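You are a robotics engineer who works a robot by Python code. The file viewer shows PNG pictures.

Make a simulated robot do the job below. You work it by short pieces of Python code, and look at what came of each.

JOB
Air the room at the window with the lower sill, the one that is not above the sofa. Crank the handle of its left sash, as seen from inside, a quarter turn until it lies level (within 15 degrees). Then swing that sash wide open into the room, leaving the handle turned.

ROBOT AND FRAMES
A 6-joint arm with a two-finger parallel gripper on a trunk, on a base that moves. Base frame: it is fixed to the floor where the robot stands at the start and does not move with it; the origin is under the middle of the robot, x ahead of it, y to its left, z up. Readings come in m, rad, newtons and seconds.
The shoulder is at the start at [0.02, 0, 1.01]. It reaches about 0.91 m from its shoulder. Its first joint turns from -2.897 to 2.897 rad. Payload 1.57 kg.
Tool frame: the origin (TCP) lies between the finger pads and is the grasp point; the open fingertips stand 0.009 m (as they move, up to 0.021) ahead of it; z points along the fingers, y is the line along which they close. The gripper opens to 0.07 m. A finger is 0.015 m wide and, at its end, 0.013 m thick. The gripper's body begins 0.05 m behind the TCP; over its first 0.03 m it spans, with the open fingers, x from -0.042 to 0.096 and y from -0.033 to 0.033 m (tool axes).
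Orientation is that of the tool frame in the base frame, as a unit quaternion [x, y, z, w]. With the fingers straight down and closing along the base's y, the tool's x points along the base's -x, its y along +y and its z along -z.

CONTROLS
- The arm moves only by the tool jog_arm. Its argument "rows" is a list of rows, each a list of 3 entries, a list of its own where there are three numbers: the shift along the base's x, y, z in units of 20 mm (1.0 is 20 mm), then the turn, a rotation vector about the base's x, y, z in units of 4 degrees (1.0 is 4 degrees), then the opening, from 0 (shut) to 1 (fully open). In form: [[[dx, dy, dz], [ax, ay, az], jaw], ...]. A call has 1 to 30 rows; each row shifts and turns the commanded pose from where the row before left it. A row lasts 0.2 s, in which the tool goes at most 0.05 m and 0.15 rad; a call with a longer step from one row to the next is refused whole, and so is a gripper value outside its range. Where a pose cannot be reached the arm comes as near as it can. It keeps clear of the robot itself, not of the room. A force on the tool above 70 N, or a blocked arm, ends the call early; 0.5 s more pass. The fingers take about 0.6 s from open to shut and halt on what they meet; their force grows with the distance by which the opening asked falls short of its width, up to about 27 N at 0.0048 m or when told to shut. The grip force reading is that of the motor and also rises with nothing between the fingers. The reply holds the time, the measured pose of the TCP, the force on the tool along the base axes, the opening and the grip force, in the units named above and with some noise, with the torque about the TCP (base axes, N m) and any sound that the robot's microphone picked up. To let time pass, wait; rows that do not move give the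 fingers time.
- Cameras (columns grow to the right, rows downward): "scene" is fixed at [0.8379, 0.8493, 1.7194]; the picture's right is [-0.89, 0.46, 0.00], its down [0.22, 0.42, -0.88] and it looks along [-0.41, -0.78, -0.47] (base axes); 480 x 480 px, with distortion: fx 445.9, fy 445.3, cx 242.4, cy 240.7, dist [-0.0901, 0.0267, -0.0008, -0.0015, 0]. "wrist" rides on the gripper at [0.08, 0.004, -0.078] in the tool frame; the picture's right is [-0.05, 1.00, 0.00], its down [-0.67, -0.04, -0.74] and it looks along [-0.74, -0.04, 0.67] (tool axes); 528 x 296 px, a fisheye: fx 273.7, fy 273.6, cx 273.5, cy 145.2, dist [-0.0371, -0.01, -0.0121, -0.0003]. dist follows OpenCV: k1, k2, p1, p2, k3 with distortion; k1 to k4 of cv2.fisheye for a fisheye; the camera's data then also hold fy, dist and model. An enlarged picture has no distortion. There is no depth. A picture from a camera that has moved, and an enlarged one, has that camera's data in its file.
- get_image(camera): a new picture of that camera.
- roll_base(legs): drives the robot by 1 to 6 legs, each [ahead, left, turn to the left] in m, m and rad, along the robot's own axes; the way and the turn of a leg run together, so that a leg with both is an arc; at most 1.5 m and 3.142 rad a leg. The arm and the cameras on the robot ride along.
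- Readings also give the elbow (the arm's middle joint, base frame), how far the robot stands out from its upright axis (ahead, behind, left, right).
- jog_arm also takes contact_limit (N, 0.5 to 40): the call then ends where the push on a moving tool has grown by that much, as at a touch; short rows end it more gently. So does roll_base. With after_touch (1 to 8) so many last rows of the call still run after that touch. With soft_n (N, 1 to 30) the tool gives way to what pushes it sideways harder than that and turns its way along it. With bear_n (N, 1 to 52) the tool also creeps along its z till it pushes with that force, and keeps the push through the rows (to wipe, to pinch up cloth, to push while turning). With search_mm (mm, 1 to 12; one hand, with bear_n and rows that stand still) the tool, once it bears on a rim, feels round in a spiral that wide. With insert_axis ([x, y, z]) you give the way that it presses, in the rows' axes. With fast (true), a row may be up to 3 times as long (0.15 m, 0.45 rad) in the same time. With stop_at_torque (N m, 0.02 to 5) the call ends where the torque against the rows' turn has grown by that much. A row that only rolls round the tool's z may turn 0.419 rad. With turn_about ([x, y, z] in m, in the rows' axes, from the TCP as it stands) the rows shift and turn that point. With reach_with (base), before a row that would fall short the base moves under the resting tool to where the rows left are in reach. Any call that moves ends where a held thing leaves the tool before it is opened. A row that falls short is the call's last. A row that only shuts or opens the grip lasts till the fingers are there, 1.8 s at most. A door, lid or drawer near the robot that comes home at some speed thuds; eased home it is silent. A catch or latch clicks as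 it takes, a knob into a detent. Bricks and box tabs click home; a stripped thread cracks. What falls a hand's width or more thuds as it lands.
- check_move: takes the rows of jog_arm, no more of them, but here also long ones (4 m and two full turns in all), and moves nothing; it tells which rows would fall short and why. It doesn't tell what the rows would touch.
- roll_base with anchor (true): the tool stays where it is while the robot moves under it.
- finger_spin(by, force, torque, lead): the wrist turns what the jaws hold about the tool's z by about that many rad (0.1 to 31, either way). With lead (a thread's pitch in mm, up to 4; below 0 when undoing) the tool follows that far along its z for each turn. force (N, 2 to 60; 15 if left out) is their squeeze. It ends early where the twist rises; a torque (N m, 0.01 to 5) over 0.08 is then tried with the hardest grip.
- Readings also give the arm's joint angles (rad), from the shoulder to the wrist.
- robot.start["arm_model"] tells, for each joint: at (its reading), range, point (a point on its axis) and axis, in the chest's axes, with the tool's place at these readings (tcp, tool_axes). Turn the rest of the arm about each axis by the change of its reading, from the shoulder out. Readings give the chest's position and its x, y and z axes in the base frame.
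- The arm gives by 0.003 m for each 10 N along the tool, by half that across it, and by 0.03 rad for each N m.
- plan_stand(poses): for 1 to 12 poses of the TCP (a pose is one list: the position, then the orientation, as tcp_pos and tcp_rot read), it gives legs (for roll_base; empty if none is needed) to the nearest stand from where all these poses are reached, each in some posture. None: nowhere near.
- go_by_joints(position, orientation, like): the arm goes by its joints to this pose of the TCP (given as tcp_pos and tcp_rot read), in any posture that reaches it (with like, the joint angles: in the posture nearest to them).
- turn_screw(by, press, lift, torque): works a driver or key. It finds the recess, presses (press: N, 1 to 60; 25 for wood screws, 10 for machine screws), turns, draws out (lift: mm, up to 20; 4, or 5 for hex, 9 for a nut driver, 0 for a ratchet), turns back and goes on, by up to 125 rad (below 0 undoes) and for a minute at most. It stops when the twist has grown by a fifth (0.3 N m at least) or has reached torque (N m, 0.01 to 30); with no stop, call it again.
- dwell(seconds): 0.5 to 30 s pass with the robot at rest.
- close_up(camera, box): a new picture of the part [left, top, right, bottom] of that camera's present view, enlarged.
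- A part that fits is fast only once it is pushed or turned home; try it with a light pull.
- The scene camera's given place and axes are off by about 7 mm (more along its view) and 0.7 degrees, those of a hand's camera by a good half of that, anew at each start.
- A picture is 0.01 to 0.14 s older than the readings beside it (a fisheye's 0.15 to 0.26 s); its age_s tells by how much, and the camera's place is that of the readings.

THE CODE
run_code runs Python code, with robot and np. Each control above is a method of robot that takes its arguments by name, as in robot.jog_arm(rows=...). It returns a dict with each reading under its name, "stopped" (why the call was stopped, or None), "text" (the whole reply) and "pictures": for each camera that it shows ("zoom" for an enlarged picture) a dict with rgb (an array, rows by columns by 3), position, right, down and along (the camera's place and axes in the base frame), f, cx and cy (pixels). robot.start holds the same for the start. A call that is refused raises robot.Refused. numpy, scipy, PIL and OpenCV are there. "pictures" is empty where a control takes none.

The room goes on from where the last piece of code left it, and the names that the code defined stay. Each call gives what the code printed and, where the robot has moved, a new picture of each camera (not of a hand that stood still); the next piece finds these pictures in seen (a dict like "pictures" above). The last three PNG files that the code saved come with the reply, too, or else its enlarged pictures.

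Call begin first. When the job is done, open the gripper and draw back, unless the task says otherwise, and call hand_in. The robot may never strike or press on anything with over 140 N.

Request:
begin()

```text
The code runs in /workdir/runs/start0.
clock: 0.0
tcp_pos: [0.2874, 0.282, 0.9985]
tcp_rot: [-0.001, 1.0, -0.001, -0.001]
ft_force: [0.5, 0.4, -0.3]
torque: [-0.02, -0.01, -0.03]
opening: 0.0698
grasp_force: 0.0
joint angles: [-0.808, 0.096, 0.0, 2.091, 0.0, 0.955, 0.808]
elbow: [0.0684, 0.0536, 1.3673]
robot x, y, heading: [0.0006, 0.0004, -0.001]
stands out: [0.374, 0.375, 0.34, 0.331]
chest position: [-0.0004, 0.0017, 1.0085]
chest axes: [[1.0, 0.0, -0.0007], [0.0, 1.0, -0.0016], [0.0007, 0.0016, 1.0]]
at 0 s; pictures: scene, wrist
```

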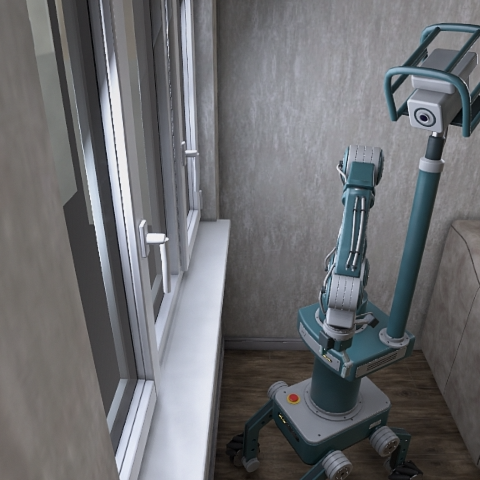

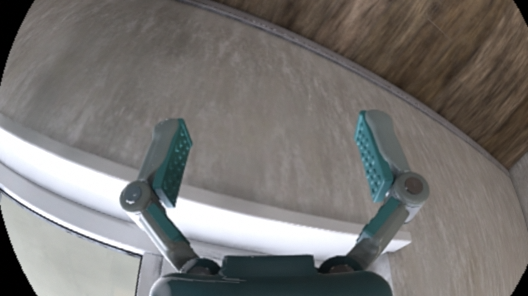

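```python
import pprint
for k,v in robot.start.items():
    if k!='pictures': print(k, v)
for k,v in robot.start['pictures'].items():
    print(k, {a:(b if a!='rgb' else b.shape) for a,b in v.items()})
from PIL import Image
r=robot.close_up(camera='scene', box=[80,120,260,320])
print({a:(b if a!='rgb' else b.shape) for a,b in r['pictures']['zoom'].items()})
Image.fromarray(r['pictures']['zoom']['rgb']).save('z1.png')
r=robot.close_up(camera='scene', box=[0,0,480,480])
Image.fromarray(r['pictures']['zoom']['rgb']).save('z2.png')
```

```text
stopped None
text clock: 0.0
tcp_pos: [0.2874, 0.282, 0.9985]
tcp_rot: [-0.001, 1.0, -0.001, -0.001]
ft_force: [0.5, 0.4, -0.3]
torque: [-0.02, -0.01, -0.03]
opening: 0.0698
grasp_force: 0.0
joint angles: [-0.808, 0.096, 0.0, 2.091, 0.0, 0.955, 0.808]
elbow: [0.0684, 0.0536, 1.3673]
robot x, y, heading: [0.0006, 0.0004, -0.001]
stands out: [0.374, 0.375, 0.34, 0.331]
chest position: [-0.0004, 0.0017, 1.0085]
chest axes: [[1.0, 0.0, -0.0007], [0.0, 1.0, -0.0016], [0.0007, 0.0016, 1.0]]
clock 0.0
tcp_pos [0.2874, 0.282, 0.9985]
tcp_rot [-0.001, 1.0, -0.001, -0.001]
ft_force [0.5, 0.4, -0.3]
torque [-0.02, -0.01, -0.03]
opening 0.0698
grasp_force 0.0
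joint angles [-0.808, 0.096, 0.0, 2.091, 0.0, 0.955, 0.808]
elbow [0.0684, 0.0536, 1.3673]
robot x, y, heading [0.0006, 0.0004, -0.001]
stands out [0.374, 0.375, 0.34, 0.331]
chest position [-0.0004, 0.0017, 1.0085]
chest axes [[1.0, 0.0, -0.0007], [0.0, 1.0, -0.0016], [0.0007, 0.0016, 1.0]]
arm_model {'at': [-0.80809, 0.09599, 0.0, 2.09003, 0.00052, 0.95522, 0.80756], 'range': [[-2.86234, 2.86234], [-1.46608, 2.05949], [0.0, 0.0], [0.03491, 2.56563], [-2.86234, 2.86234], [-2.00713, 2.00713], [-3.00197, 3.00197]], 'point': [[0.0194, -0.0014, -0.1664], [0.0193, -0.0016, 0.0011], [0.0265, 0.0057, 0.1093], [0.0692, 0.0502, 0.3581], [0.149, 0.1338, 0.3232], [0.2864, 0.2776, 0.1831], [0.2864, 0.2778, 0.1131]], 'axis': [[0.0007, 0.0016, -1.0], [-0.7229, 0.6909, 0.0006], [0.0, 0.0, 0.0], [-0.7229, 0.6909, 0.0006], [0.5646, 0.5913, -0.5758], [-0.7227, 0.6911, 0.0011], [0.0006, 0.0021, -1.0]], 'slides': [False, False, False, False, False, False, False], 'tcp': [0.2865, 0.278, -0.008], 'tool_axes': [[-1.0, -0.0001, -0.0006], [-0.0001, 1.0, 0.0021], [0.0006, 0.0021, -1.0]]}
scene {'position': array([0.8379, 0.8493, 1.7194]), 'right': array([-0.8857,  0.4642,  0.    ]), 'down': array([ 0.2192,  0.4183, -0.8815]), 'along': array([-0.4092, -0.7807, -0.4722]), 'f': 445.9, 'cx': 242.4, 'cy': 240.7, 'fy': 445.3, 'dist': array([-0.0901,  0.0267, -0.0008, -0.0015,  0.    ]), 'model': 'radial', 'age_s': 0.036, 'rgb': (480, 480, 3)}
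wrist {'position': array([0.2082, 0.2855, 1.0781]), 'right': array([ 0.0523,  0.9986, -0.0018]), 'down': array([ 0.6682, -0.0336,  0.7433]), 'along': array([ 0.7422, -0.0401, -0.669 ]), 'f': 273.7, 'cx': 273.5, 'cy': 145.2, 'fy': 273.6, 'dist': array([-0.0371, -0.01  , -0.0121, -0.0003]), 'model': 'fisheye', 'age_s': 0.176, 'rgb': (296, 528, 3)}
{'position': array([0.8379, 0.8493, 1.7194]), 'right': array([-0.8857,  0.4642,  0.    ]), 'down': array([ 0.2192,  0.4183, -0.8815]), 'along': array([-0.4092, -0.7807, -0.4722]), 'f': 1052.6, 'cx': 413.7, 'cy': 289.8, 'age_s': 0.036, 'rgb': (480, 480, 3)}
at 0 s; pictures: z1.png, z2.png
```

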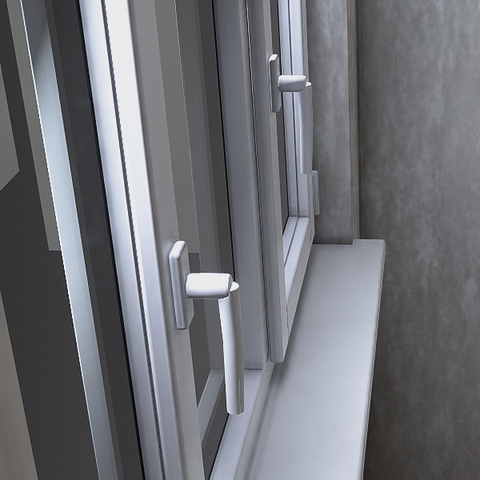

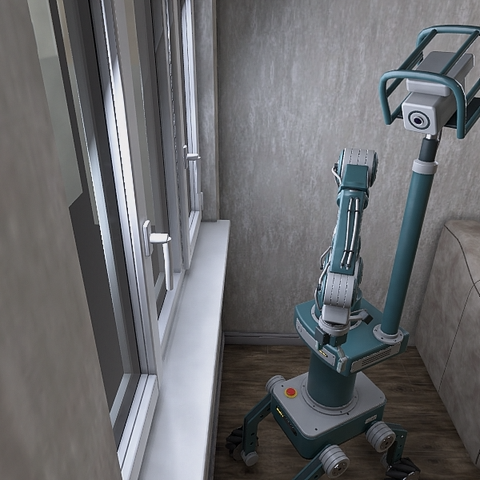

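```python
import cv2, time
from scipy.spatial.transform import Rotation as Rot
np.set_printoptions(precision=4, suppress=True)
def ray(pic,u,v):
    fx=pic['f']; fy=pic.get('fy',fx)
    K=np.array([[fx,0,pic['cx']],[0,fy,pic['cy']],[0,0,1.]])
    p=np.array([[[u,v]]],float)
    m=pic.get('model')
    if m=='fisheye':
        x=(u-pic['cx'])/fx; y=(v-pic['cy'])/fy
        td=np.hypot(x,y); th=td; k=pic['dist']
        for i in range(30):
            f=th*(1+k[0]*th**2+k[1]*th**4+k[2]*th**6+k[3]*th**8)-td
            df=1+3*k[0]*th**2+5*k[1]*th**4+7*k[2]*th**6+9*k[3]*th**8
            th-=f/df
        s=np.sin(th)/td if td>1e-9 else 1
        d=np.array([x*s,y*s,np.cos(th)])
    elif m=='radial':
        q=cv2.undistortPoints(p,K,np.array(pic['dist']))[0,0]; d=np.array([q[0],q[1],1])
    else:
        d=np.array([(u-pic['cx'])/fx,(v-pic['cy'])/fy,1])
    w=d[0]*np.array(pic['right'])+d[1]*np.array(pic['down'])+d[2]*np.array(pic['along'])
    return np.array(pic['position']), w/np.linalg.norm(w)
def proj(pic,P):
    P=np.array(P,float)-pic['position']
    c=np.array([P@pic['right'],P@pic['down'],P@pic['along']])
    fx=pic['f']; fy=pic.get('fy',fx); m=pic.get('model')
    if m=='fisheye':
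        r=np.hypot(c[0],c[1]); th=np.arctan2(r,c[2]); k=pic['dist']
        td=th*(1+k[0]*th**2+k[1]*th**4+k[2]*th**6+k[3]*th**8)
        x,y=c[0]/r*td,c[1]/r*td
    elif m=='radial':
        x,y=c[0]/c[2],c[1]/c[2]; k=pic['dist']; r2=x*x+y*y
        f=1+k[0]*r2+k[1]*r2**2+k[4]*r2**3
        x,y=x*f+2*k[2]*x*y+k[3]*(r2+2*x*x), y*f+k[2]*(r2+2*y*y)+2*k[3]*x*y
    else: x,y=c[0]/c[2],c[1]/c[2]
    return np.array([fx*x+pic['cx'],fy*y+pic['cy']])
def onplane(pic,u,v,n,d):
    o,w=ray(pic,u,v); n=np.array(n,float)
    return o+w*(d-o@n)/(w@n)
def tri(obs):
    A=np.zeros((3,3)); b=np.zeros(3); rs=[]
    for pic,u,v in obs:
        o,w=ray(pic,u,v); M=np.eye(3)-np.outer(w,w); A+=M; b+=M@o; rs.append((o,M))
    P=np.linalg.solve(A,b)
    return P,[round(float(np.linalg.norm(M@(P-o))),4) for o,M in rs]
S0=robot.start['pictures']['scene']; W0=robot.start['pictures']['wrist']
for uv in [(200,5),(300,40),(400,94),(505,172)]:
    print(uv,onplane(W0,*uv,[0,0,1],0))
for uv in [(224,349),(300,349),(420,348),(480,478)]:
    print(uv,onplane(S0,*uv,[0,0,1],0))
print(tri([(S0,230,220),(W0,411,241)]))
```

```text
(200, 5) [ 0.532  -0.0348  0.    ]
(300, 40) [0.7338 0.3702 0.    ]
(400, 94) [1.0337 0.9099 0.    ]
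(505, 172) [1.924  2.5253 0.    ]
(224, 349) [ 0.0408 -0.8944  0.    ]
(300, 349) [-0.3384 -0.6938  0.    ]
(420, 348) [-0.9476 -0.37    0.    ]
(480, 478) [-0.5556  0.3411  0.    ]
(array([0.3609, 0.1948, 1.1857]), [0.1992, 0.1992])
at 0 s; pictures: none, as the robot has not moved
```

```python
ang=np.radians(-26.7)
N=np.array([np.cos(ang),np.sin(ang),0]); L=np.array([-np.sin(ang),np.cos(ang),0]); Z=np.array([0,0,1.])
def rm(P): P=np.array(P); return np.array([P@N,P@L,P[2]])
def bs(n,l,z): return n*N+l*L+z*Z
last=robot.start
def st(r):
    global last
    last=r
    print('stopped',r['stopped'],'| tcp room',rm(r['tcp_pos']),'F room',rm(r['ft_force']),'T',rm(r['torque']),'open',r['opening'],r['grasp_force'],'q',r['joint angles'],'base',r['robot x, y, heading'])
    return r
def cur(): return np.array(last['tcp_pos']), Rot.from_quat(last['tcp_rot'])
def mkrows(p0,R0,p1,R1,jaw,step=0.03,astep=0.12,nmin=1):
    dp=np.array(p1)-p0; rv=(R1*R0.inv()).as_rotvec()
    n=max(nmin,int(np.ceil(np.linalg.norm(dp)/step)),int(np.ceil(np.linalg.norm(rv)/astep)))
    return [[(dp/n/0.02).tolist(),(np.degrees(rv)/n/4).tolist(),jaw] for i in range(n)]
def move(p1,R1=None,jaw=1.0,step=0.03,astep=0.12,check=False,**kw):
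    p0,R0=cur()
    if p1 is None: p1=p0
    if R1 is None: R1=R0
    rows=mkrows(p0,R0,p1,R1,jaw,step,astep)
    if check:
        print(robot.check_move(rows=rows[:30])['text']); return
    for i in range(0,len(rows),30):
        r=st(robot.jog_arm(rows=rows[i:i+30],**kw))
        if r['stopped']: break
    return r
def toolR(z,x):
    z=np.array(z,float); z/=np.linalg.norm(z); x=np.array(x,float); x=x-z*(x@z); x/=np.linalg.norm(x)
    return Rot.from_matrix(np.column_stack([x,np.cross(z,x),z]))
def pitchR(deg,yaw=0):  # fingers pitched down by deg from level, camera below
    h=Rot.from_rotvec(Z*np.radians(yaw)).apply(N)
    a=np.radians(deg); return toolR(h*np.cos(a)-Z*np.sin(a), -Z*np.cos(a)-h*np.sin(a))
def sv(pic,name,flip=False,scale=2):
    im=Image.fromarray(pic['rgb'])
    if flip: im=im.rotate(180)
    im.resize((im.width*scale,im.height*scale),Image.LANCZOS).save(name)
print(rm(cur()[0]))
move(bs(0.15,0.38,1.25),pitchR(40),check=True)
```

```text
[0.13   0.3811 0.9985]
every row is in reach
at 0 s; pictures: scene, wrist
```

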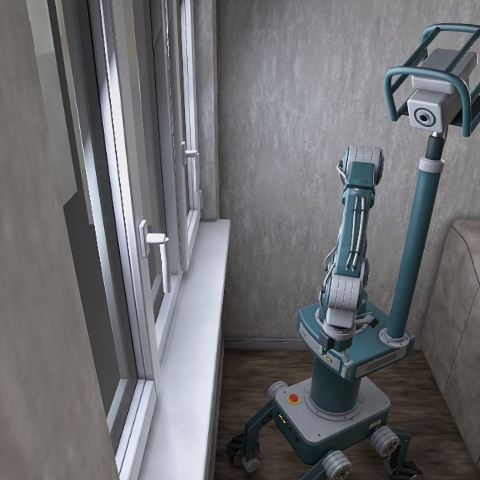

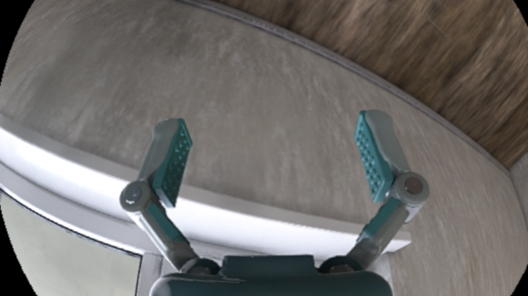

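```python
r=move(bs(0.15,0.38,1.25),pitchR(40))
W1=robot.get_image(camera='wrist')['pictures']['wrist']; sv(W1,'w1.png',True)
```

```text
stopped None | tcp room [0.1479 0.3762 1.2496] F room [ 0.4033 -0.3568  0.2   ] T [ 0.0448 -0.0223  0.03  ] open 0.0698 0.1 q [-1.15, -0.091, 0.0, 1.77, -0.878, 1.534, 1.684] base [0.0006, 0.0004, -0.001]
at 3 s; pictures: scene, wrist, w1.png
```

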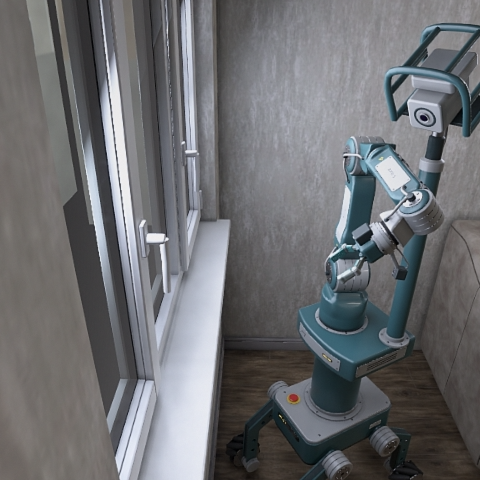

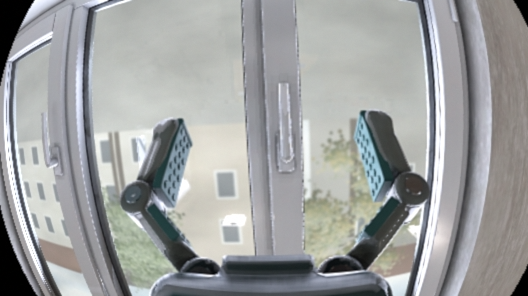

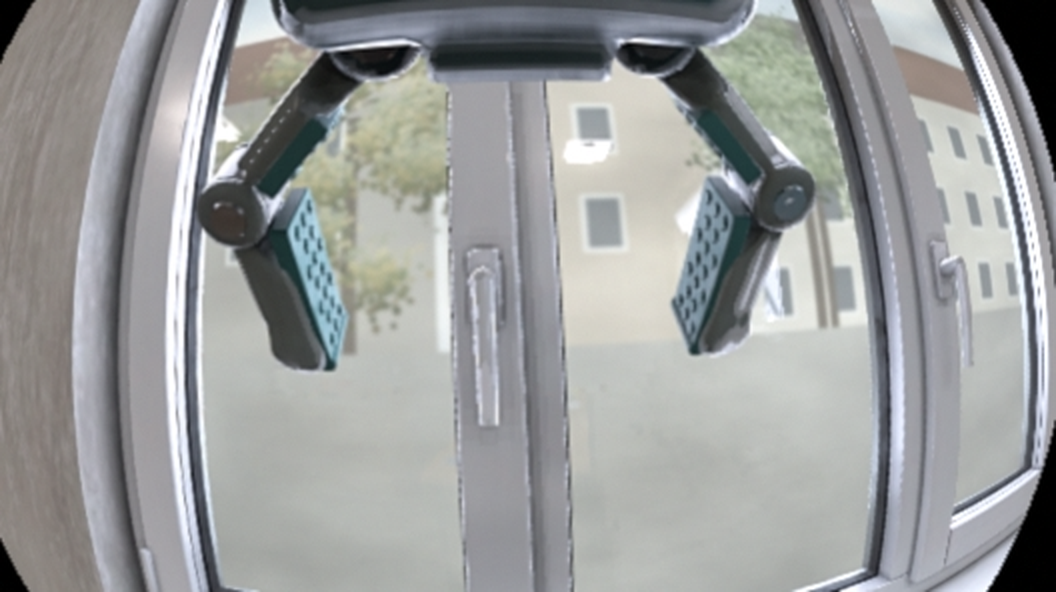

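```python
def zoom(cam,box,name=None,flip=False,scale=2):
    p=robot.close_up(camera=cam,box=box)['pictures']['zoom']
    if name: sv(p,name,flip,scale)
    return p
ZW1=zoom('wrist',[230,70,340,180],'zw1.png'); print(ZW1['rgb'].shape)
ZS1=zoom('scene',[110,205,205,300],'zs1.png'); print(ZS1['rgb'].shape)
P,e=tri([(S0,166,292),(W1,284,83)]); print(rm(P),e)
P,e=tri([(S0,165,238),(W1,286,160)]); print(rm(P),e)
```

```text
(528, 528, 3)
(480, 480, 3)
[0.5097 0.3853 1.2016] [0.001, 0.001]
[0.5001 0.3851 1.3305] [0.0053, 0.0053]
at 3 s; pictures: zw1.png, zs1.png
```

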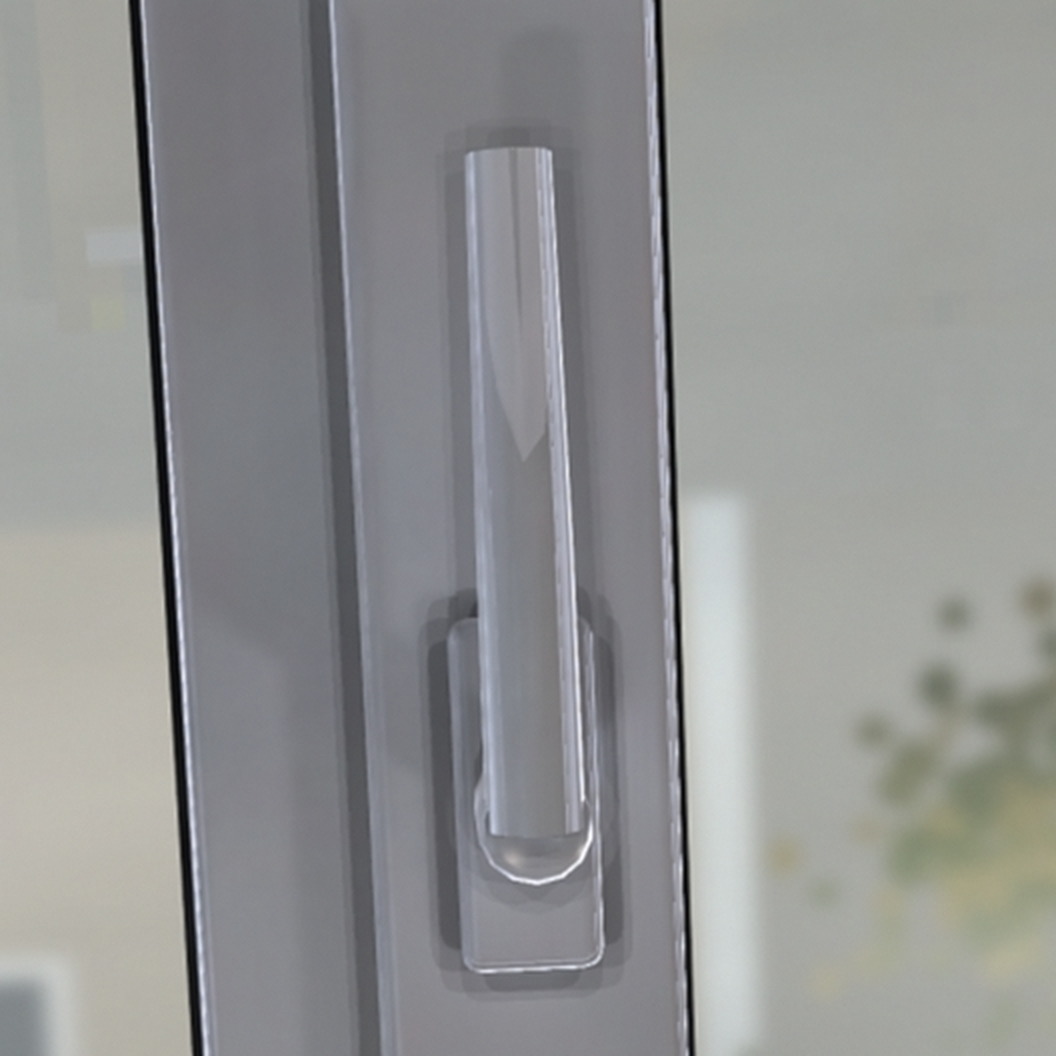

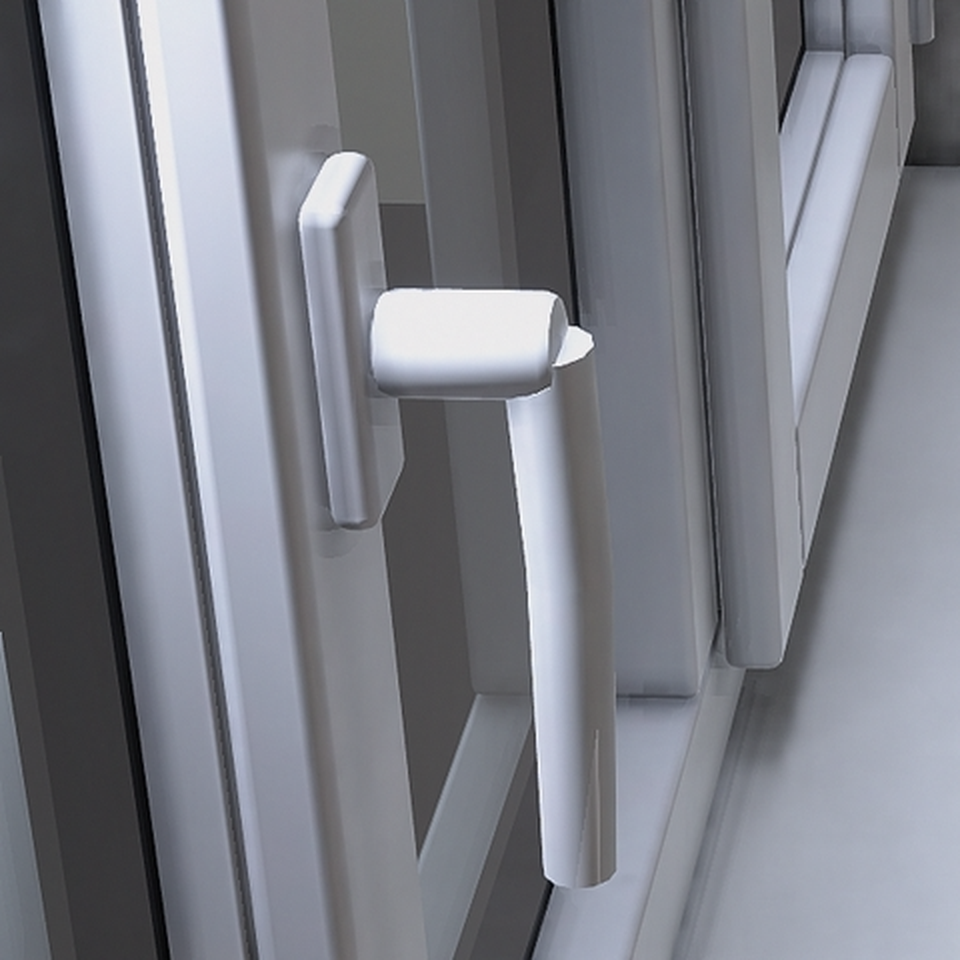

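```python
r=move(bs(0.2,0.62,1.25),pitchR(45,10))
robot.dwell(seconds=0.5)
W2=robot.get_image(camera='wrist')['pictures']['wrist']; sv(W2,'w2.png',True)
move(bs(0.05,0.62,1.25),pitchR(45,90),check=True)
r=move(bs(0.05,0.62,1.25),pitchR(45,90))
robot.dwell(seconds=0.5)
W3=robot.get_image(camera='wrist')['pictures']['wrist']; sv(W3,'w3.png',True)
move(bs(-0.1,0.62,1.25),pitchR(45,160),check=True)
```

```text
stopped None | tcp room [0.2014 0.6204 1.2517] F room [-0.6248 -0.5381  0.4   ] T [-0.0044 -0.0134  0.01  ] open 0.0698 0.0 q [-1.018, 0.63, 0.0, 0.737, -0.749, 1.536, 1.248] base [0.0006, 0.0003, -0.001]
every row is in reach
stopped None | tcp room [0.0507 0.6203 1.2491] F room [ 0.1343 -0.0444 -0.4   ] T [ 0.0625  0.0315 -0.01  ] open 0.0698 0.1 q [-1.035, 0.215, 0.0, 1.379, 0.072, 0.756, -0.101] base [0.0006, 0.0004, -0.001]
every row is in reach
at 10 s; pictures: scene, wrist, w2.png, w3.png
```

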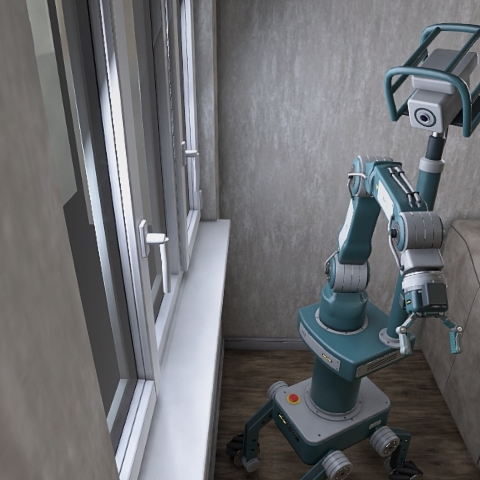

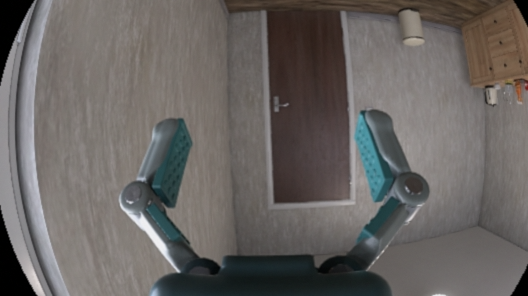

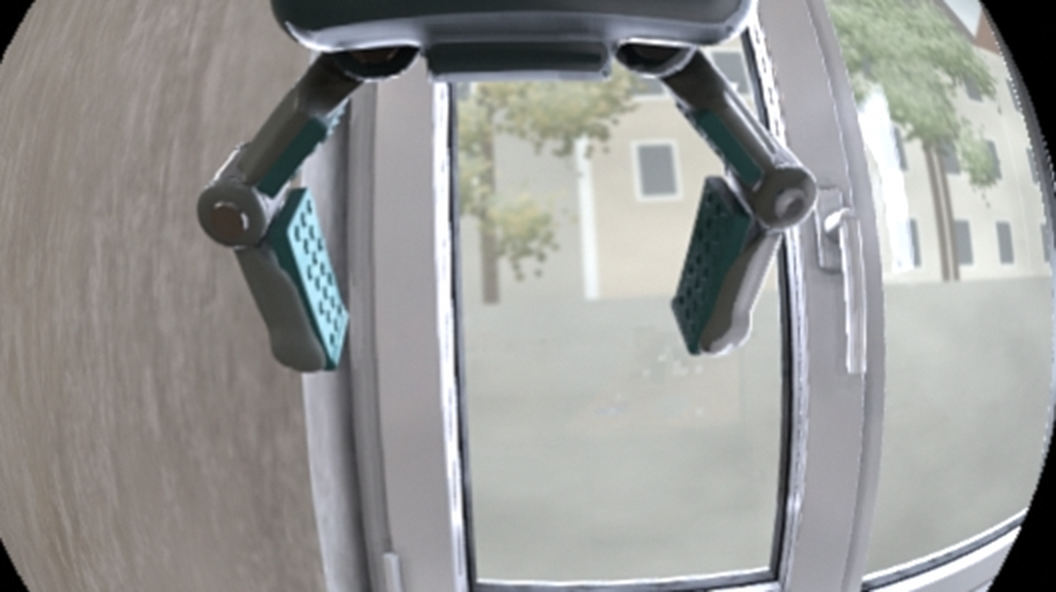

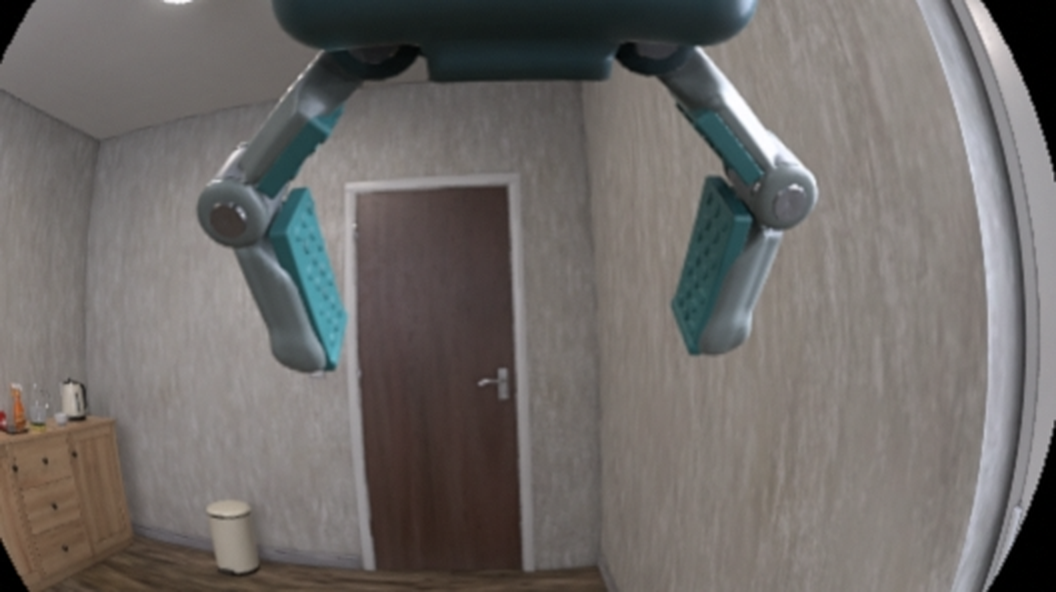

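```python
r=move(bs(-0.1,0.62,1.25),pitchR(50,165))
robot.dwell(seconds=0.5)
W4=robot.get_image(camera='wrist')['pictures']['wrist']; sv(W4,'w4.png',True)
move(bs(-0.1,0.62,1.25),pitchR(55,215),check=True)
```

```text
stopped None | tcp room [-0.1015  0.6188  1.249 ] F room [0.4916 0.1353 0.3   ] T [-0.009   0.0179 -0.03  ] open 0.0698 0.0 q [-1.107, 0.583, 0.0, 0.787, 0.665, 1.559, -1.246] base [0.0006, 0.0005, -0.001]
would fall short: row 3, 4, 5, 6, 7, 8 (row 3: the arm is stretched; short by 0.001 m and 0.07 rad; no clear posture reaches the last pose from here; it does with the base 0.141 m ahead and 0.141 to the left; with reach_with the robot looks for a place from which the rows are in reach)
at 13 s; pictures: scene, wrist, w4.png
```

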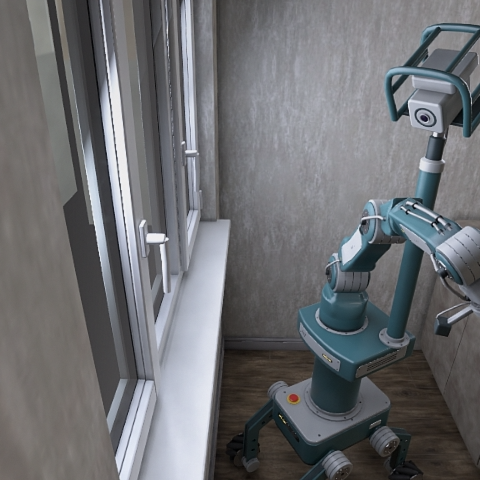

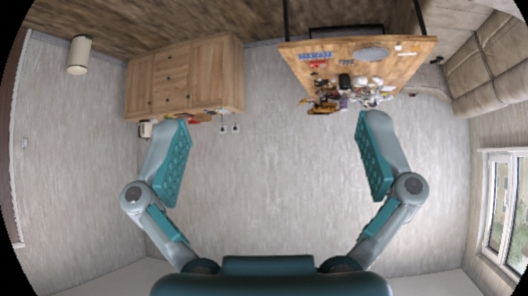

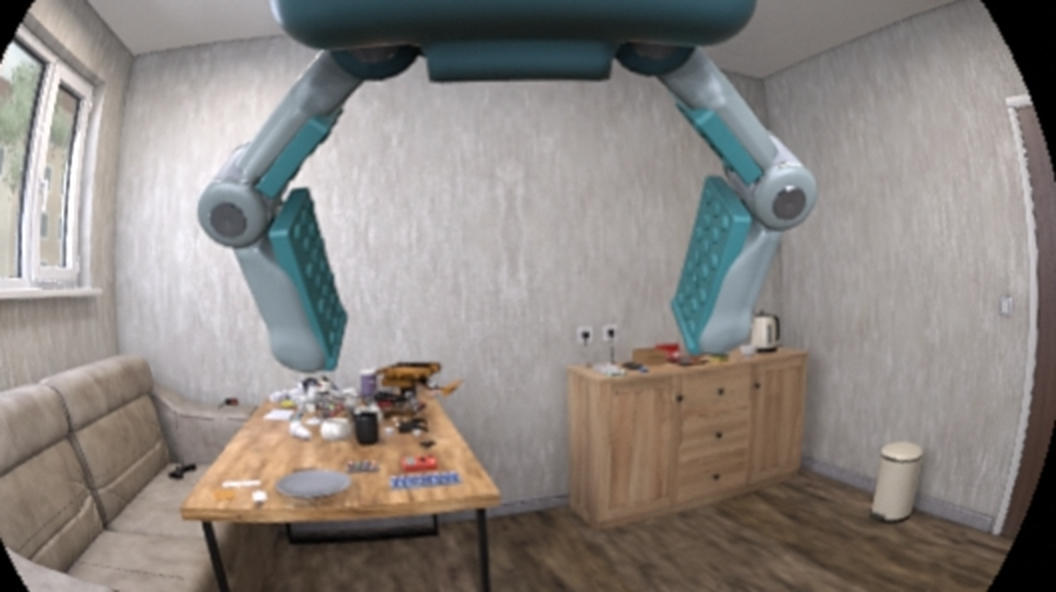

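```python
def F(x,y): return (527.5-(x+0.5)/2, 295.5-(y+0.5)/2)
for nm,xy,z in [('table corner L',(183,508),0.75),('table corner R',(500,492),0.75),('dresser',(595,527),0),('bin',(895,520),0)]:
    print(nm,rm(onplane(W4,*F(*xy),Z,z)))
for uv in [(420,348),(480,478),(450,410)]: print('sofa',rm(onplane(S0,*uv,Z,0.02)))
print('handle tip',[ (rm(P),e) for P,e in [tri([(W1,*F(489,425)),(W2,*F(855,373))])]])
print('handle tip zoom',[ (rm(P),e) for P,e in [tri([(ZW1,254,74),(ZS1,290,440))])]] if False else '')
```

```text
Traceback (most recent call last):
  File "code8", line 7
    print('handle tip zoom',[ (rm(P),e) for P,e in [tri([(ZW1,254,74),(ZS1,290,440))])]] if False else '')
                                                                                   ^
SyntaxError: closing parenthesis ')' does not match opening parenthesis '['
at 13 s; pictures: none, as the robot has not moved
```

```python
def F(x,y): return (527.5-(x+0.5)/2, 295.5-(y+0.5)/2)
def T(name,obs):
    P,e=tri(obs); print(name,rm(P),e); return P
for nm,xy,z in [('table corner L',(183,508),0.75),('table corner R',(500,492),0.75),('dresser',(595,527),0),('bin',(895,520),0)]:
    print(nm,rm(onplane(W4,*F(*xy),Z,z)))
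for uv in [(420,348),(480,478),(450,410)]: print('sofa',rm(onplane(S0,*uv,Z,0.02)))
T('tip',[(W1,*F(489,425)),(W2,*F(855,373))])
T('tip zoom',[(ZW1,254,74),(ZS1,290,438)])
T('top zoom',[(ZW1,268,417),(ZS1,296,172)])
T('plate top L',[(ZW1,300,484),(ZS1,168,111)])
T('plate top R',[(ZW1,235,484),(ZS1,184,80)])
T('plate top',[(W1,*F(484,248)),(W2,*F(830,187))])
T('hinge top',[(W1,*F(146,549)),(W2,*F(391,554))])
T('glass BL',[(W1,*F(217,588)),(W2,*F(476,579))])
T('right handle tip',[(W1,*F(966,365)),(S0,196,190)])
T('right handle top',[(W1,*F(960,262)),(S0,197,153)])
```

```text
table corner L [-1.2185  0.1357  0.75  ]
table corner R [-1.199   0.9267  0.75  ]
dresser [-2.2914  1.7292  0.    ]
bin [-1.3072  3.0318  0.    ]
sofa [-0.6681 -0.7343  0.02  ]
sofa [-0.6378  0.0676  0.02  ]
sofa [-0.6573 -0.2911  0.02  ]
tip [0.4877 0.3826 1.2026] [0.0011, 0.0011]
tip zoom [0.5074 0.3849 1.2018] [0.0016, 0.0016]
top zoom [0.4945 0.3856 1.3259] [0.0031, 0.0031]
plate top L [0.5364 0.3987 1.3606] [0.0049, 0.0049]
plate top R [0.5353 0.372  1.3598] [0.0044, 0.0044]
plate top [0.5142 0.3805 1.3579] [0.0008, 0.0008]
hinge top [0.5389 0.782  1.0452] [0.0017, 0.0017]
glass BL [0.5888 0.7144 0.9954] [0.0016, 0.0016]
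right handle tip [ 0.4895 -0.1877  1.2   ] [0.0056, 0.0056]
right handle top [ 0.4787 -0.1818  1.3236] [0.007, 0.007]
at 13 s; pictures: none, as the robot has not moved
```

```python
AM=robot.start['arm_model']
from scipy.optimize import least_squares
IDX=[0,1,3,4,5,6]
PT=np.array(AM['point']); AX=np.array(AM['axis']); AT=np.array(AM['at']); RG=np.array(AM['range'])
def rotm(a,t):
    a=a/np.linalg.norm(a); K=np.array([[0,-a[2],a[1]],[a[2],0,-a[0]],[-a[1],a[0],0]])
    return np.eye(3)+np.sin(t)*K+(1-np.cos(t))*K@K
TA=np.array(AM['tool_axes']).T
def fk(q):
    R=np.eye(3); t=np.zeros(3); pts=[]; axs=[]
    for j,i in enumerate(IDX):
        pts.append(R@PT[i]+t); axs.append(R@AX[i])
        Ri=rotm(AX[i],q[j]-AT[i]); ti=PT[i]-Ri@PT[i]
        t=R@ti+t; R=R@Ri
    return R@np.array(AM['tcp'])+t, R@TA, np.array(pts), np.array(axs)
def ik(p,Rm,q0):
    q=np.array(q0,float)
    for it in range(60):
        pp,RR,pts,axs=fk(q)
        e=np.r_[p-pp,0.3*Rot.from_matrix(Rm@RR.T).as_rotvec()]
        if np.linalg.norm(e)<2e-4: break
        J=np.vstack([np.cross(axs,pp-pts).T,0.3*axs.T])
        dq=J.T@np.linalg.solve(J@J.T+1e-4*np.eye(6),e)
        dq*=min(1,0.4/np.abs(dq).max())
        q=np.clip(q+dq,RG[IDX,0],RG[IDX,1])
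    return q,np.linalg.norm(e),pts
q=np.array(last['joint angles'])[IDX]
print(fk(q)[0]+last['chest position'],last['tcp_pos'])
PIV=bs(0.495,0.383,1.325); HNG=bs(0.54,0.782,0)
def path(xs,rad=0.085,amax=90):
    R0=toolR(N,xs*Z); p0=PIV-rad*Z+0.005*N
    out=[(p0-0.08*N,R0)]
    for a in np.linspace(0,90,7):
        Q=Rot.from_rotvec(N*np.radians(a)); out.append((PIV+Q.apply(p0-PIV),Q*R0))
    p1,R1=out[-1]
    for a in np.linspace(0,amax,13)[1:]:
        Q=Rot.from_rotvec(-Z*np.radians(a)); out.append((HNG+Q.apply(p1-HNG),Q*R1))
    p2,R2=out[-1]
    out.append((p2-0.08*R2.apply([0,0,1]),R2))
    return out
def trial(bn,bl,hd,xs,seed,verbose=False):
    Rb=Rot.from_rotvec(Z*(ang+np.radians(hd))); c=bs(bn,bl,1.0085)
    q=np.array(seed,float); qs=[]; worst=0
    for p,R in path(xs):
        q,e,pts=ik(Rb.inv().apply(p-c),(Rb.inv()*R).as_matrix(),q); qs.append(q); worst=max(worst,e)
        if e>2e-3: return None
        if verbose: print(q,'elbow',rm(Rb.apply(pts[2])+c),'wrist',rm(Rb.apply(pts[4])+c))
    qs=np.array(qs)
    return dict(marg=round(float(np.min(np.minimum(qs-RG[IDX,0],RG[IDX,1]-qs))),2),q6min=round(float(np.abs(qs[:,4]).min()),2),jump=round(float(np.abs(np.diff(qs,axis=0)).max()),2),q0=qs[0].round(2))
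for bn in [-0.05,-0.15,-0.25,-0.35]:
  for bl in [0.6,0.75,0.9,1.05]:
    for xs in [-1,1]:
      for seed in [[0.5,0,1.7,1.2,0.8,-1.2],[0.5,0,1.7,-1.8,-0.8,1.8],[0.5,0,1.7,1.2,0.8,2.0],[0.5,0,1.7,-1.8,-0.8,-1.3]]:
        t=trial(bn,bl,0,xs,seed)
        if t: print(bn,bl,xs,t)
```

```text
[0.1858 0.5955 1.2535] [0.1873, 0.5984, 1.249]
at 13 s; pictures: none, as the robot has not moved
```

```python
for p,R in path(-1): print(rm(p),rm(R.apply([0,0,1])),rm(R.apply([1,0,0])))
print(trial(-0.25,0.9,0,-1,[0.5,0,1.7,1.2,0.8,-1.2],True))
print(trial(-0.25,0.9,0,-1,[0.5,0,1.7,-1.2,0.8,1.2],True))
```

```text
[0.42  0.383 1.24 ] [ 1.  0. -0.] [ 0.  0. -1.]
[0.5   0.383 1.24 ] [ 1.  0. -0.] [ 0.  0. -1.]
[0.5    0.405  1.2429] [ 1. -0. -0.] [-0.      0.2588 -0.9659]
[0.5    0.4255 1.2514] [1. 0. 0.] [ 0.     0.5   -0.866]
[0.5    0.4431 1.2649] [1. 0. 0.] [ 0.      0.7071 -0.7071]
[0.5    0.4566 1.2825] [ 1. -0. -0.] [-0.     0.866 -0.5  ]
[0.5    0.4651 1.303 ] [1. 0. 0.] [-0.      0.9659 -0.2588]
[0.5   0.468 1.325] [1. 0. 0.] [-0.  1. -0.]
[0.4594 0.4759 1.325 ] [ 0.9914 -0.1305  0.    ] [ 0.1305  0.9914 -0.    ]
[0.4201 0.4891 1.325 ] [ 0.9659 -0.2588  0.    ] [ 0.2588  0.9659 -0.    ]
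[0.3829 0.5072 1.325 ] [ 0.9239 -0.3827  0.    ] [ 0.3827  0.9239 -0.    ]
[0.3484 0.5301 1.325 ] [ 0.866 -0.5    0.   ] [ 0.5    0.866 -0.   ]
[0.3171 0.5572 1.325 ] [ 0.7934 -0.6088  0.    ] [ 0.6088  0.7934 -0.    ]
[0.2897 0.5883 1.325 ] [ 0.7071 -0.7071  0.    ] [ 0.7071  0.7071 -0.    ]
[0.2665 0.6226 1.325 ] [ 0.6088 -0.7934  0.    ] [ 0.7934  0.6088 -0.    ]
[0.2481 0.6596 1.325 ] [ 0.5   -0.866  0.   ] [ 0.866  0.5   -0.   ]
[0.2346 0.6988 1.325 ] [ 0.3827 -0.9239 -0.    ] [ 0.9239  0.3827 -0.    ]
[0.2263 0.7394 1.325 ] [ 0.2588 -0.9659  0.    ] [ 0.9659  0.2588 -0.    ]
[0.2235 0.7807 1.325 ] [ 0.1305 -0.9914  0.    ] [ 0.9914  0.1305 -0.    ]
[0.226 0.822 1.325] [ 0. -1.  0.] [ 1.  0. -0.]
[0.226 0.902 1.325] [ 0. -1.  0.] [ 1.  0. -0.]
None
None
at 13 s; pictures: none, as the robot has not moved
```

```python
def path(xs,rad=0.085,amax=88,pit=0,ret=0.04):
    a=np.radians(pit); z=N*np.cos(a)-Z*np.sin(a)
    R0=toolR(z,xs*Z); p0=PIV-rad*Z+0.005*N
    out=[(p0-0.05*z,R0)]
    for a in np.linspace(0,90,7):
        Q=Rot.from_rotvec(N*np.radians(a)); out.append((PIV+Q.apply(p0-PIV),Q*R0))
    p1,R1=out[-1]
    for a in np.linspace(0,amax,13)[1:]:
        Q=Rot.from_rotvec(-Z*np.radians(a)); out.append((HNG+Q.apply(p1-HNG),Q*R1))
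    p2,R2=out[-1]
    out.append((p2-ret*R2.apply([0,0,1]),R2))
    return out
def trial(bn,bl,hd,PP,seed,verbose=False):
    Rb=Rot.from_rotvec(Z*(ang+np.radians(hd))); c=bs(bn,bl,1.0085)
    q=np.array(seed,float); qs=[]; worst=0
    for p,R in PP:
        q,e,pts=ik(Rb.inv().apply(p-c),(Rb.inv()*R).as_matrix(),q); qs.append(q); worst=max(worst,e)
        if verbose: print(q.round(2),round(e,4),'elbow',rm(Rb.apply(pts[2])+c).round(2),'wrist',rm(Rb.apply(pts[4])+c).round(2))
        elif e>2e-3: return None
    qs=np.array(qs)
    return dict(marg=round(float(np.min(np.minimum(qs-RG[IDX,0],RG[IDX,1]-qs))),2),q6min=round(float(np.abs(qs[:,4]).min()),2),jump=round(float(np.abs(np.diff(qs,axis=0)).max()),2),q0=qs[0].round(2))
trial(-0.1,0.9,0,path(-1),[1,0.5,0.8,-1.4,1.0,1.4],True)
print()
trial(-0.1,0.9,0,path(-1),[1,0.5,0.8,1.4,1.0,-1.4],True)
```

```text
[ 0.99  0.68  1.07 -1.46 -1.    1.36] 0.0 elbow [0.06 0.68 1.27] wrist [0.26 0.38 1.24]
[ 0.92  0.8   0.86 -1.5  -0.93  1.45] 0.0002 elbow [0.09 0.67 1.24] wrist [0.31 0.38 1.24]
[ 0.9   0.73  0.99 -1.46 -0.91  1.65] 0.0 elbow [0.09 0.69 1.26] wrist [0.31 0.41 1.24]
[ 0.88  0.66  1.07 -1.44 -0.89  1.89] 0.0 elbow [0.08 0.7  1.27] wrist [0.31 0.43 1.25]
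[ 0.86  0.61  1.12 -1.44 -0.87  2.15] 0.0 elbow [0.07 0.72 1.28] wrist [0.31 0.44 1.26]
[ 0.85  0.58  1.13 -1.46 -0.85  2.44] 0.0 elbow [0.07 0.73 1.29] wrist [0.31 0.46 1.28]
[ 0.84  0.55  1.11 -1.49 -0.84  2.76] 0.0 elbow [0.07 0.73 1.3 ] wrist [0.31 0.47 1.3 ]
[ 0.83  0.55  1.05 -1.54 -0.83  3.  ] 0.0286 elbow [0.07 0.73 1.3 ] wrist [0.31 0.47 1.33]
[ 0.85  0.38  1.31 -1.43 -0.73  2.96] 0.0 elbow [0.03 0.77 1.33] wrist [0.27 0.5  1.33]
[ 0.85  0.24  1.52 -1.31 -0.62  2.82] 0.0001 elbow [-0.    0.81  1.35] wrist [0.24 0.54 1.33]
[ 0.84  0.1   1.69 -1.15 -0.5   2.67] 0.0001 elbow [-0.03  0.84  1.37] wrist [0.21 0.58 1.33]
[ 0.81 -0.03  1.84 -0.91 -0.38  2.44] 0.0 elbow [-0.06  0.88  1.37] wrist [0.18 0.62 1.33]
[ 0.75 -0.16  1.97 -0.43 -0.26  1.98] 0.0 elbow [-0.09  0.91  1.37] wrist [0.17 0.67 1.33]
[ 0.65 -0.27  2.07  0.47 -0.25  1.11] 0.0 elbow [-0.13  0.93  1.37] wrist [0.16 0.72 1.33]
[ 0.52 -0.36  2.14  1.09 -0.43  0.52] 0.0 elbow [-0.16  0.94  1.36] wrist [0.15 0.77 1.32]
[ 0.34 -0.42  2.18  1.34 -0.71  0.3 ] 0.0 elbow [-0.19  0.93  1.36] wrist [0.15 0.82 1.32]
[ 0.13 -0.43  2.19  1.45 -1.03  0.22] 0.0 elbow [-0.2   0.91  1.35] wrist [0.16 0.87 1.32]
[-0.06 -0.39  2.16  1.52 -1.35  0.2 ] 0.0001 elbow [-0.18  0.89  1.36] wrist [0.17 0.91 1.32]
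[-0.22 -0.32  2.11  1.58 -1.63  0.22] 0.0001 elbow [-0.16  0.88  1.37] wrist [0.19 0.96 1.32]
[-0.34 -0.22  2.02  1.64 -1.86  0.25] 0.0001 elbow [-0.12  0.88  1.37] wrist [0.22 1.   1.32]
[-0.45 -0.18  1.99  1.67 -1.97  0.26] 0.0 elbow [-0.1   0.89  1.37] wrist [0.22 1.04 1.32]

[ 0.99  0.68  1.07  1.69  1.   -1.79] 0.0002 elbow [0.06 0.68 1.27] wrist [0.26 0.38 1.24]
[ 0.92  0.8   0.86  1.64  0.93 -1.69] 0.0002 elbow [0.09 0.67 1.24] wrist [0.31 0.38 1.24]
[ 0.9   0.73  0.99  1.68  0.91 -1.49] 0.0 elbow [0.09 0.69 1.26] wrist [0.31 0.41 1.24]
[ 0.88  0.66  1.07  1.7   0.89 -1.26] 0.0 elbow [0.08 0.7  1.27] wrist [0.31 0.43 1.25]
[ 0.86  0.61  1.12  1.7   0.87 -0.99] 0.0 elbow [0.07 0.72 1.28] wrist [0.31 0.44 1.26]
[ 0.85  0.58  1.13  1.69  0.85 -0.7 ] 0.0 elbow [0.07 0.73 1.29] wrist [0.31 0.46 1.28]
[ 0.84  0.55  1.11  1.65  0.84 -0.38] 0.0 elbow [0.07 0.73 1.3 ] wrist [0.31 0.47 1.3 ]
[ 0.83  0.55  1.05  1.6   0.83 -0.04] 0.0 elbow [0.07 0.73 1.3 ] wrist [0.31 0.47 1.32]
[ 0.85  0.38  1.31  1.71  0.73 -0.18] 0.0 elbow [0.03 0.77 1.33] wrist [0.27 0.5  1.32]
[ 0.85  0.24  1.52  1.83  0.62 -0.32] 0.0001 elbow [-0.    0.81  1.35] wrist [0.24 0.54 1.32]
[ 0.84  0.1   1.69  1.99  0.5  -0.47] 0.0001 elbow [-0.03  0.84  1.37] wrist [0.21 0.58 1.33]
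[ 0.81 -0.03  1.84  2.23  0.38 -0.7 ] 0.0 elbow [-0.06  0.88  1.37] wrist [0.18 0.62 1.33]
[ 0.75 -0.16  1.97  2.72  0.26 -1.16] 0.0 elbow [-0.09  0.91  1.37] wrist [0.17 0.67 1.33]
[ 0.66 -0.27  2.1   2.86  0.28 -1.94] 0.202 elbow [-0.13  0.94  1.37] wrist [0.15 0.72 1.31]
[ 0.5  -0.39  2.32  2.86  0.53 -2.36] 0.3603 elbow [-0.17  0.95  1.36] wrist [0.13 0.78 1.27]
[ 0.2  -0.54  2.57  2.86  0.97 -2.51] 0.4835 elbow [-0.23  0.93  1.34] wrist [0.1  0.86 1.22]
[-0.19 -0.66  2.57  2.86  1.67 -2.56] 0.6342 elbow [-0.27  0.86  1.32] wrist [0.07 0.93 1.24]
[-0.39 -0.64  2.57  2.86  2.01 -2.52] 0.6863 elbow [-0.25  0.83  1.32] wrist [0.07 0.96 1.23]
[-0.77 -0.42  2.57  2.86  2.01 -2.88] 0.7149 elbow [-0.16  0.82  1.36] wrist [0.07 1.04 1.19]
[-1.04 -0.26  2.57  2.86  2.01 -3.  ] 0.7881 elbow [-0.11  0.85  1.37] wrist [0.04 1.1  1.16]
[-1.26 -0.24  2.57  2.86  2.01 -3.  ] 0.8305 elbow [-0.1   0.85  1.37] wrist [-0.01  1.12  1.15]
at 13 s; pictures: none, as the robot has not moved
```

```python
res=[]
t0=time.time()
for pit in [-15,0,10,20,30]:
 for xs in [-1,1]:
  PP=path(xs,pit=pit)
  for bn in [-0.05,-0.1,-0.15,-0.2]:
   for bl in [0.7,0.78,0.86,0.94]:
        t=trial(bn,bl,0,PP,[1,0.5,0.8,-1.4,-1.0,1.4 if xs<0 else -1.7])
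        if t: res.append((t['marg'],pit,xs,bn,bl,t))
res.sort(key=lambda x:-x[0])
for x in res[:25]: print(x)
print(time.time()-t0)
print('mast',rm(onplane(S0,396,338,Z,0.80)),onplane(S0,396,338,Z,0.80))
```

```text
(0.16, 30, 1, -0.05, 0.86, {'marg': 0.16, 'q6min': 0.18, 'jump': 0.61, 'q0': array([ 0.97,  0.54,  0.97, -2.21, -1.1 , -1.19])})
(0.1, 20, 1, -0.2, 0.78, {'marg': 0.1, 'q6min': 0.24, 'jump': 0.9, 'q0': array([ 0.72,  0.63,  0.92, -2.09, -0.79, -1.18])})
(0.09, 10, 1, -0.15, 0.86, {'marg': 0.09, 'q6min': 0.24, 'jump': 0.83, 'q0': array([ 0.88,  0.68,  0.96, -1.75, -0.88, -1.51])})
(0.09, 30, 1, -0.2, 0.7, {'marg': 0.09, 'q6min': 0.23, 'jump': 0.96, 'q0': array([ 0.59,  0.52,  1.01, -2.41, -0.8 , -0.88])})
(0.08, 0, 1, -0.1, 0.94, {'marg': 0.08, 'q6min': 0.24, 'jump': 0.8, 'q0': array([ 1.02,  0.82,  0.82, -1.53, -1.02, -1.66])})
(0.08, 20, 1, -0.15, 0.86, {'marg': 0.08, 'q6min': 0.22, 'jump': 1.0, 'q0': array([ 0.87,  0.73,  0.75, -2.08, -0.96, -1.19])})
(0.07, 20, 1, -0.15, 0.78, {'marg': 0.07, 'q6min': 0.22, 'jump': 1.09, 'q0': array([ 0.77,  0.5 ,  1.15, -1.99, -0.8 , -1.32])})
(0.07, 30, 1, -0.15, 0.7, {'marg': 0.07, 'q6min': 0.2, 'jump': 1.27, 'q0': array([ 0.64,  0.37,  1.22, -2.32, -0.78, -1.01])})
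(0.06, 30, 1, -0.15, 0.78, {'marg': 0.06, 'q6min': 0.19, 'jump': 1.25, 'q0': array([ 0.75,  0.56,  0.94, -2.32, -0.93, -1.01])})
(0.05, 0, 1, -0.2, 0.86, {'marg': 0.05, 'q6min': 0.23, 'jump': 0.82, 'q0': array([ 0.82,  0.81,  0.85, -1.49, -0.83, -1.69])})
(0.04, 10, 1, -0.1, 0.86, {'marg': 0.04, 'q6min': 0.22, 'jump': 1.18, 'q0': array([ 0.94,  0.57,  1.14, -1.69, -0.93, -1.62])})
(0.03, 10, 1, -0.2, 0.78, {'marg': 0.03, 'q6min': 0.25, 'jump': 0.86, 'q0': array([ 0.73,  0.59,  1.1 , -1.7 , -0.72, -1.56])})
(0.03, 20, 1, -0.2, 0.7, {'marg': 0.03, 'q6min': 0.24, 'jump': 0.86, 'q0': array([ 0.61,  0.45,  1.21, -2.04, -0.64, -1.25])})
(0.02, 0, 1, -0.05, 0.94, {'marg': 0.02, 'q6min': 0.24, 'jump': 1.05, 'q0': array([ 1.09,  0.72,  1.01, -1.49, -1.1 , -1.74])})
(0.01, 20, 1, -0.1, 0.86, {'marg': 0.01, 'q6min': 0.21, 'jump': 1.55, 'q0': array([ 0.93,  0.59,  0.99, -1.99, -0.97, -1.33])})
(0.0, 0, 1, -0.15, 0.86, {'marg': 0.0, 'q6min': 0.25, 'jump': 0.81, 'q0': array([ 0.88,  0.67,  1.08, -1.42, -0.9 , -1.81])})
9.275495290756226
mast [-0.1331  0.0749  0.8   ] [-0.0853  0.1267  0.8   ]
at 13 s; pictures: none, as the robot has not moved
```

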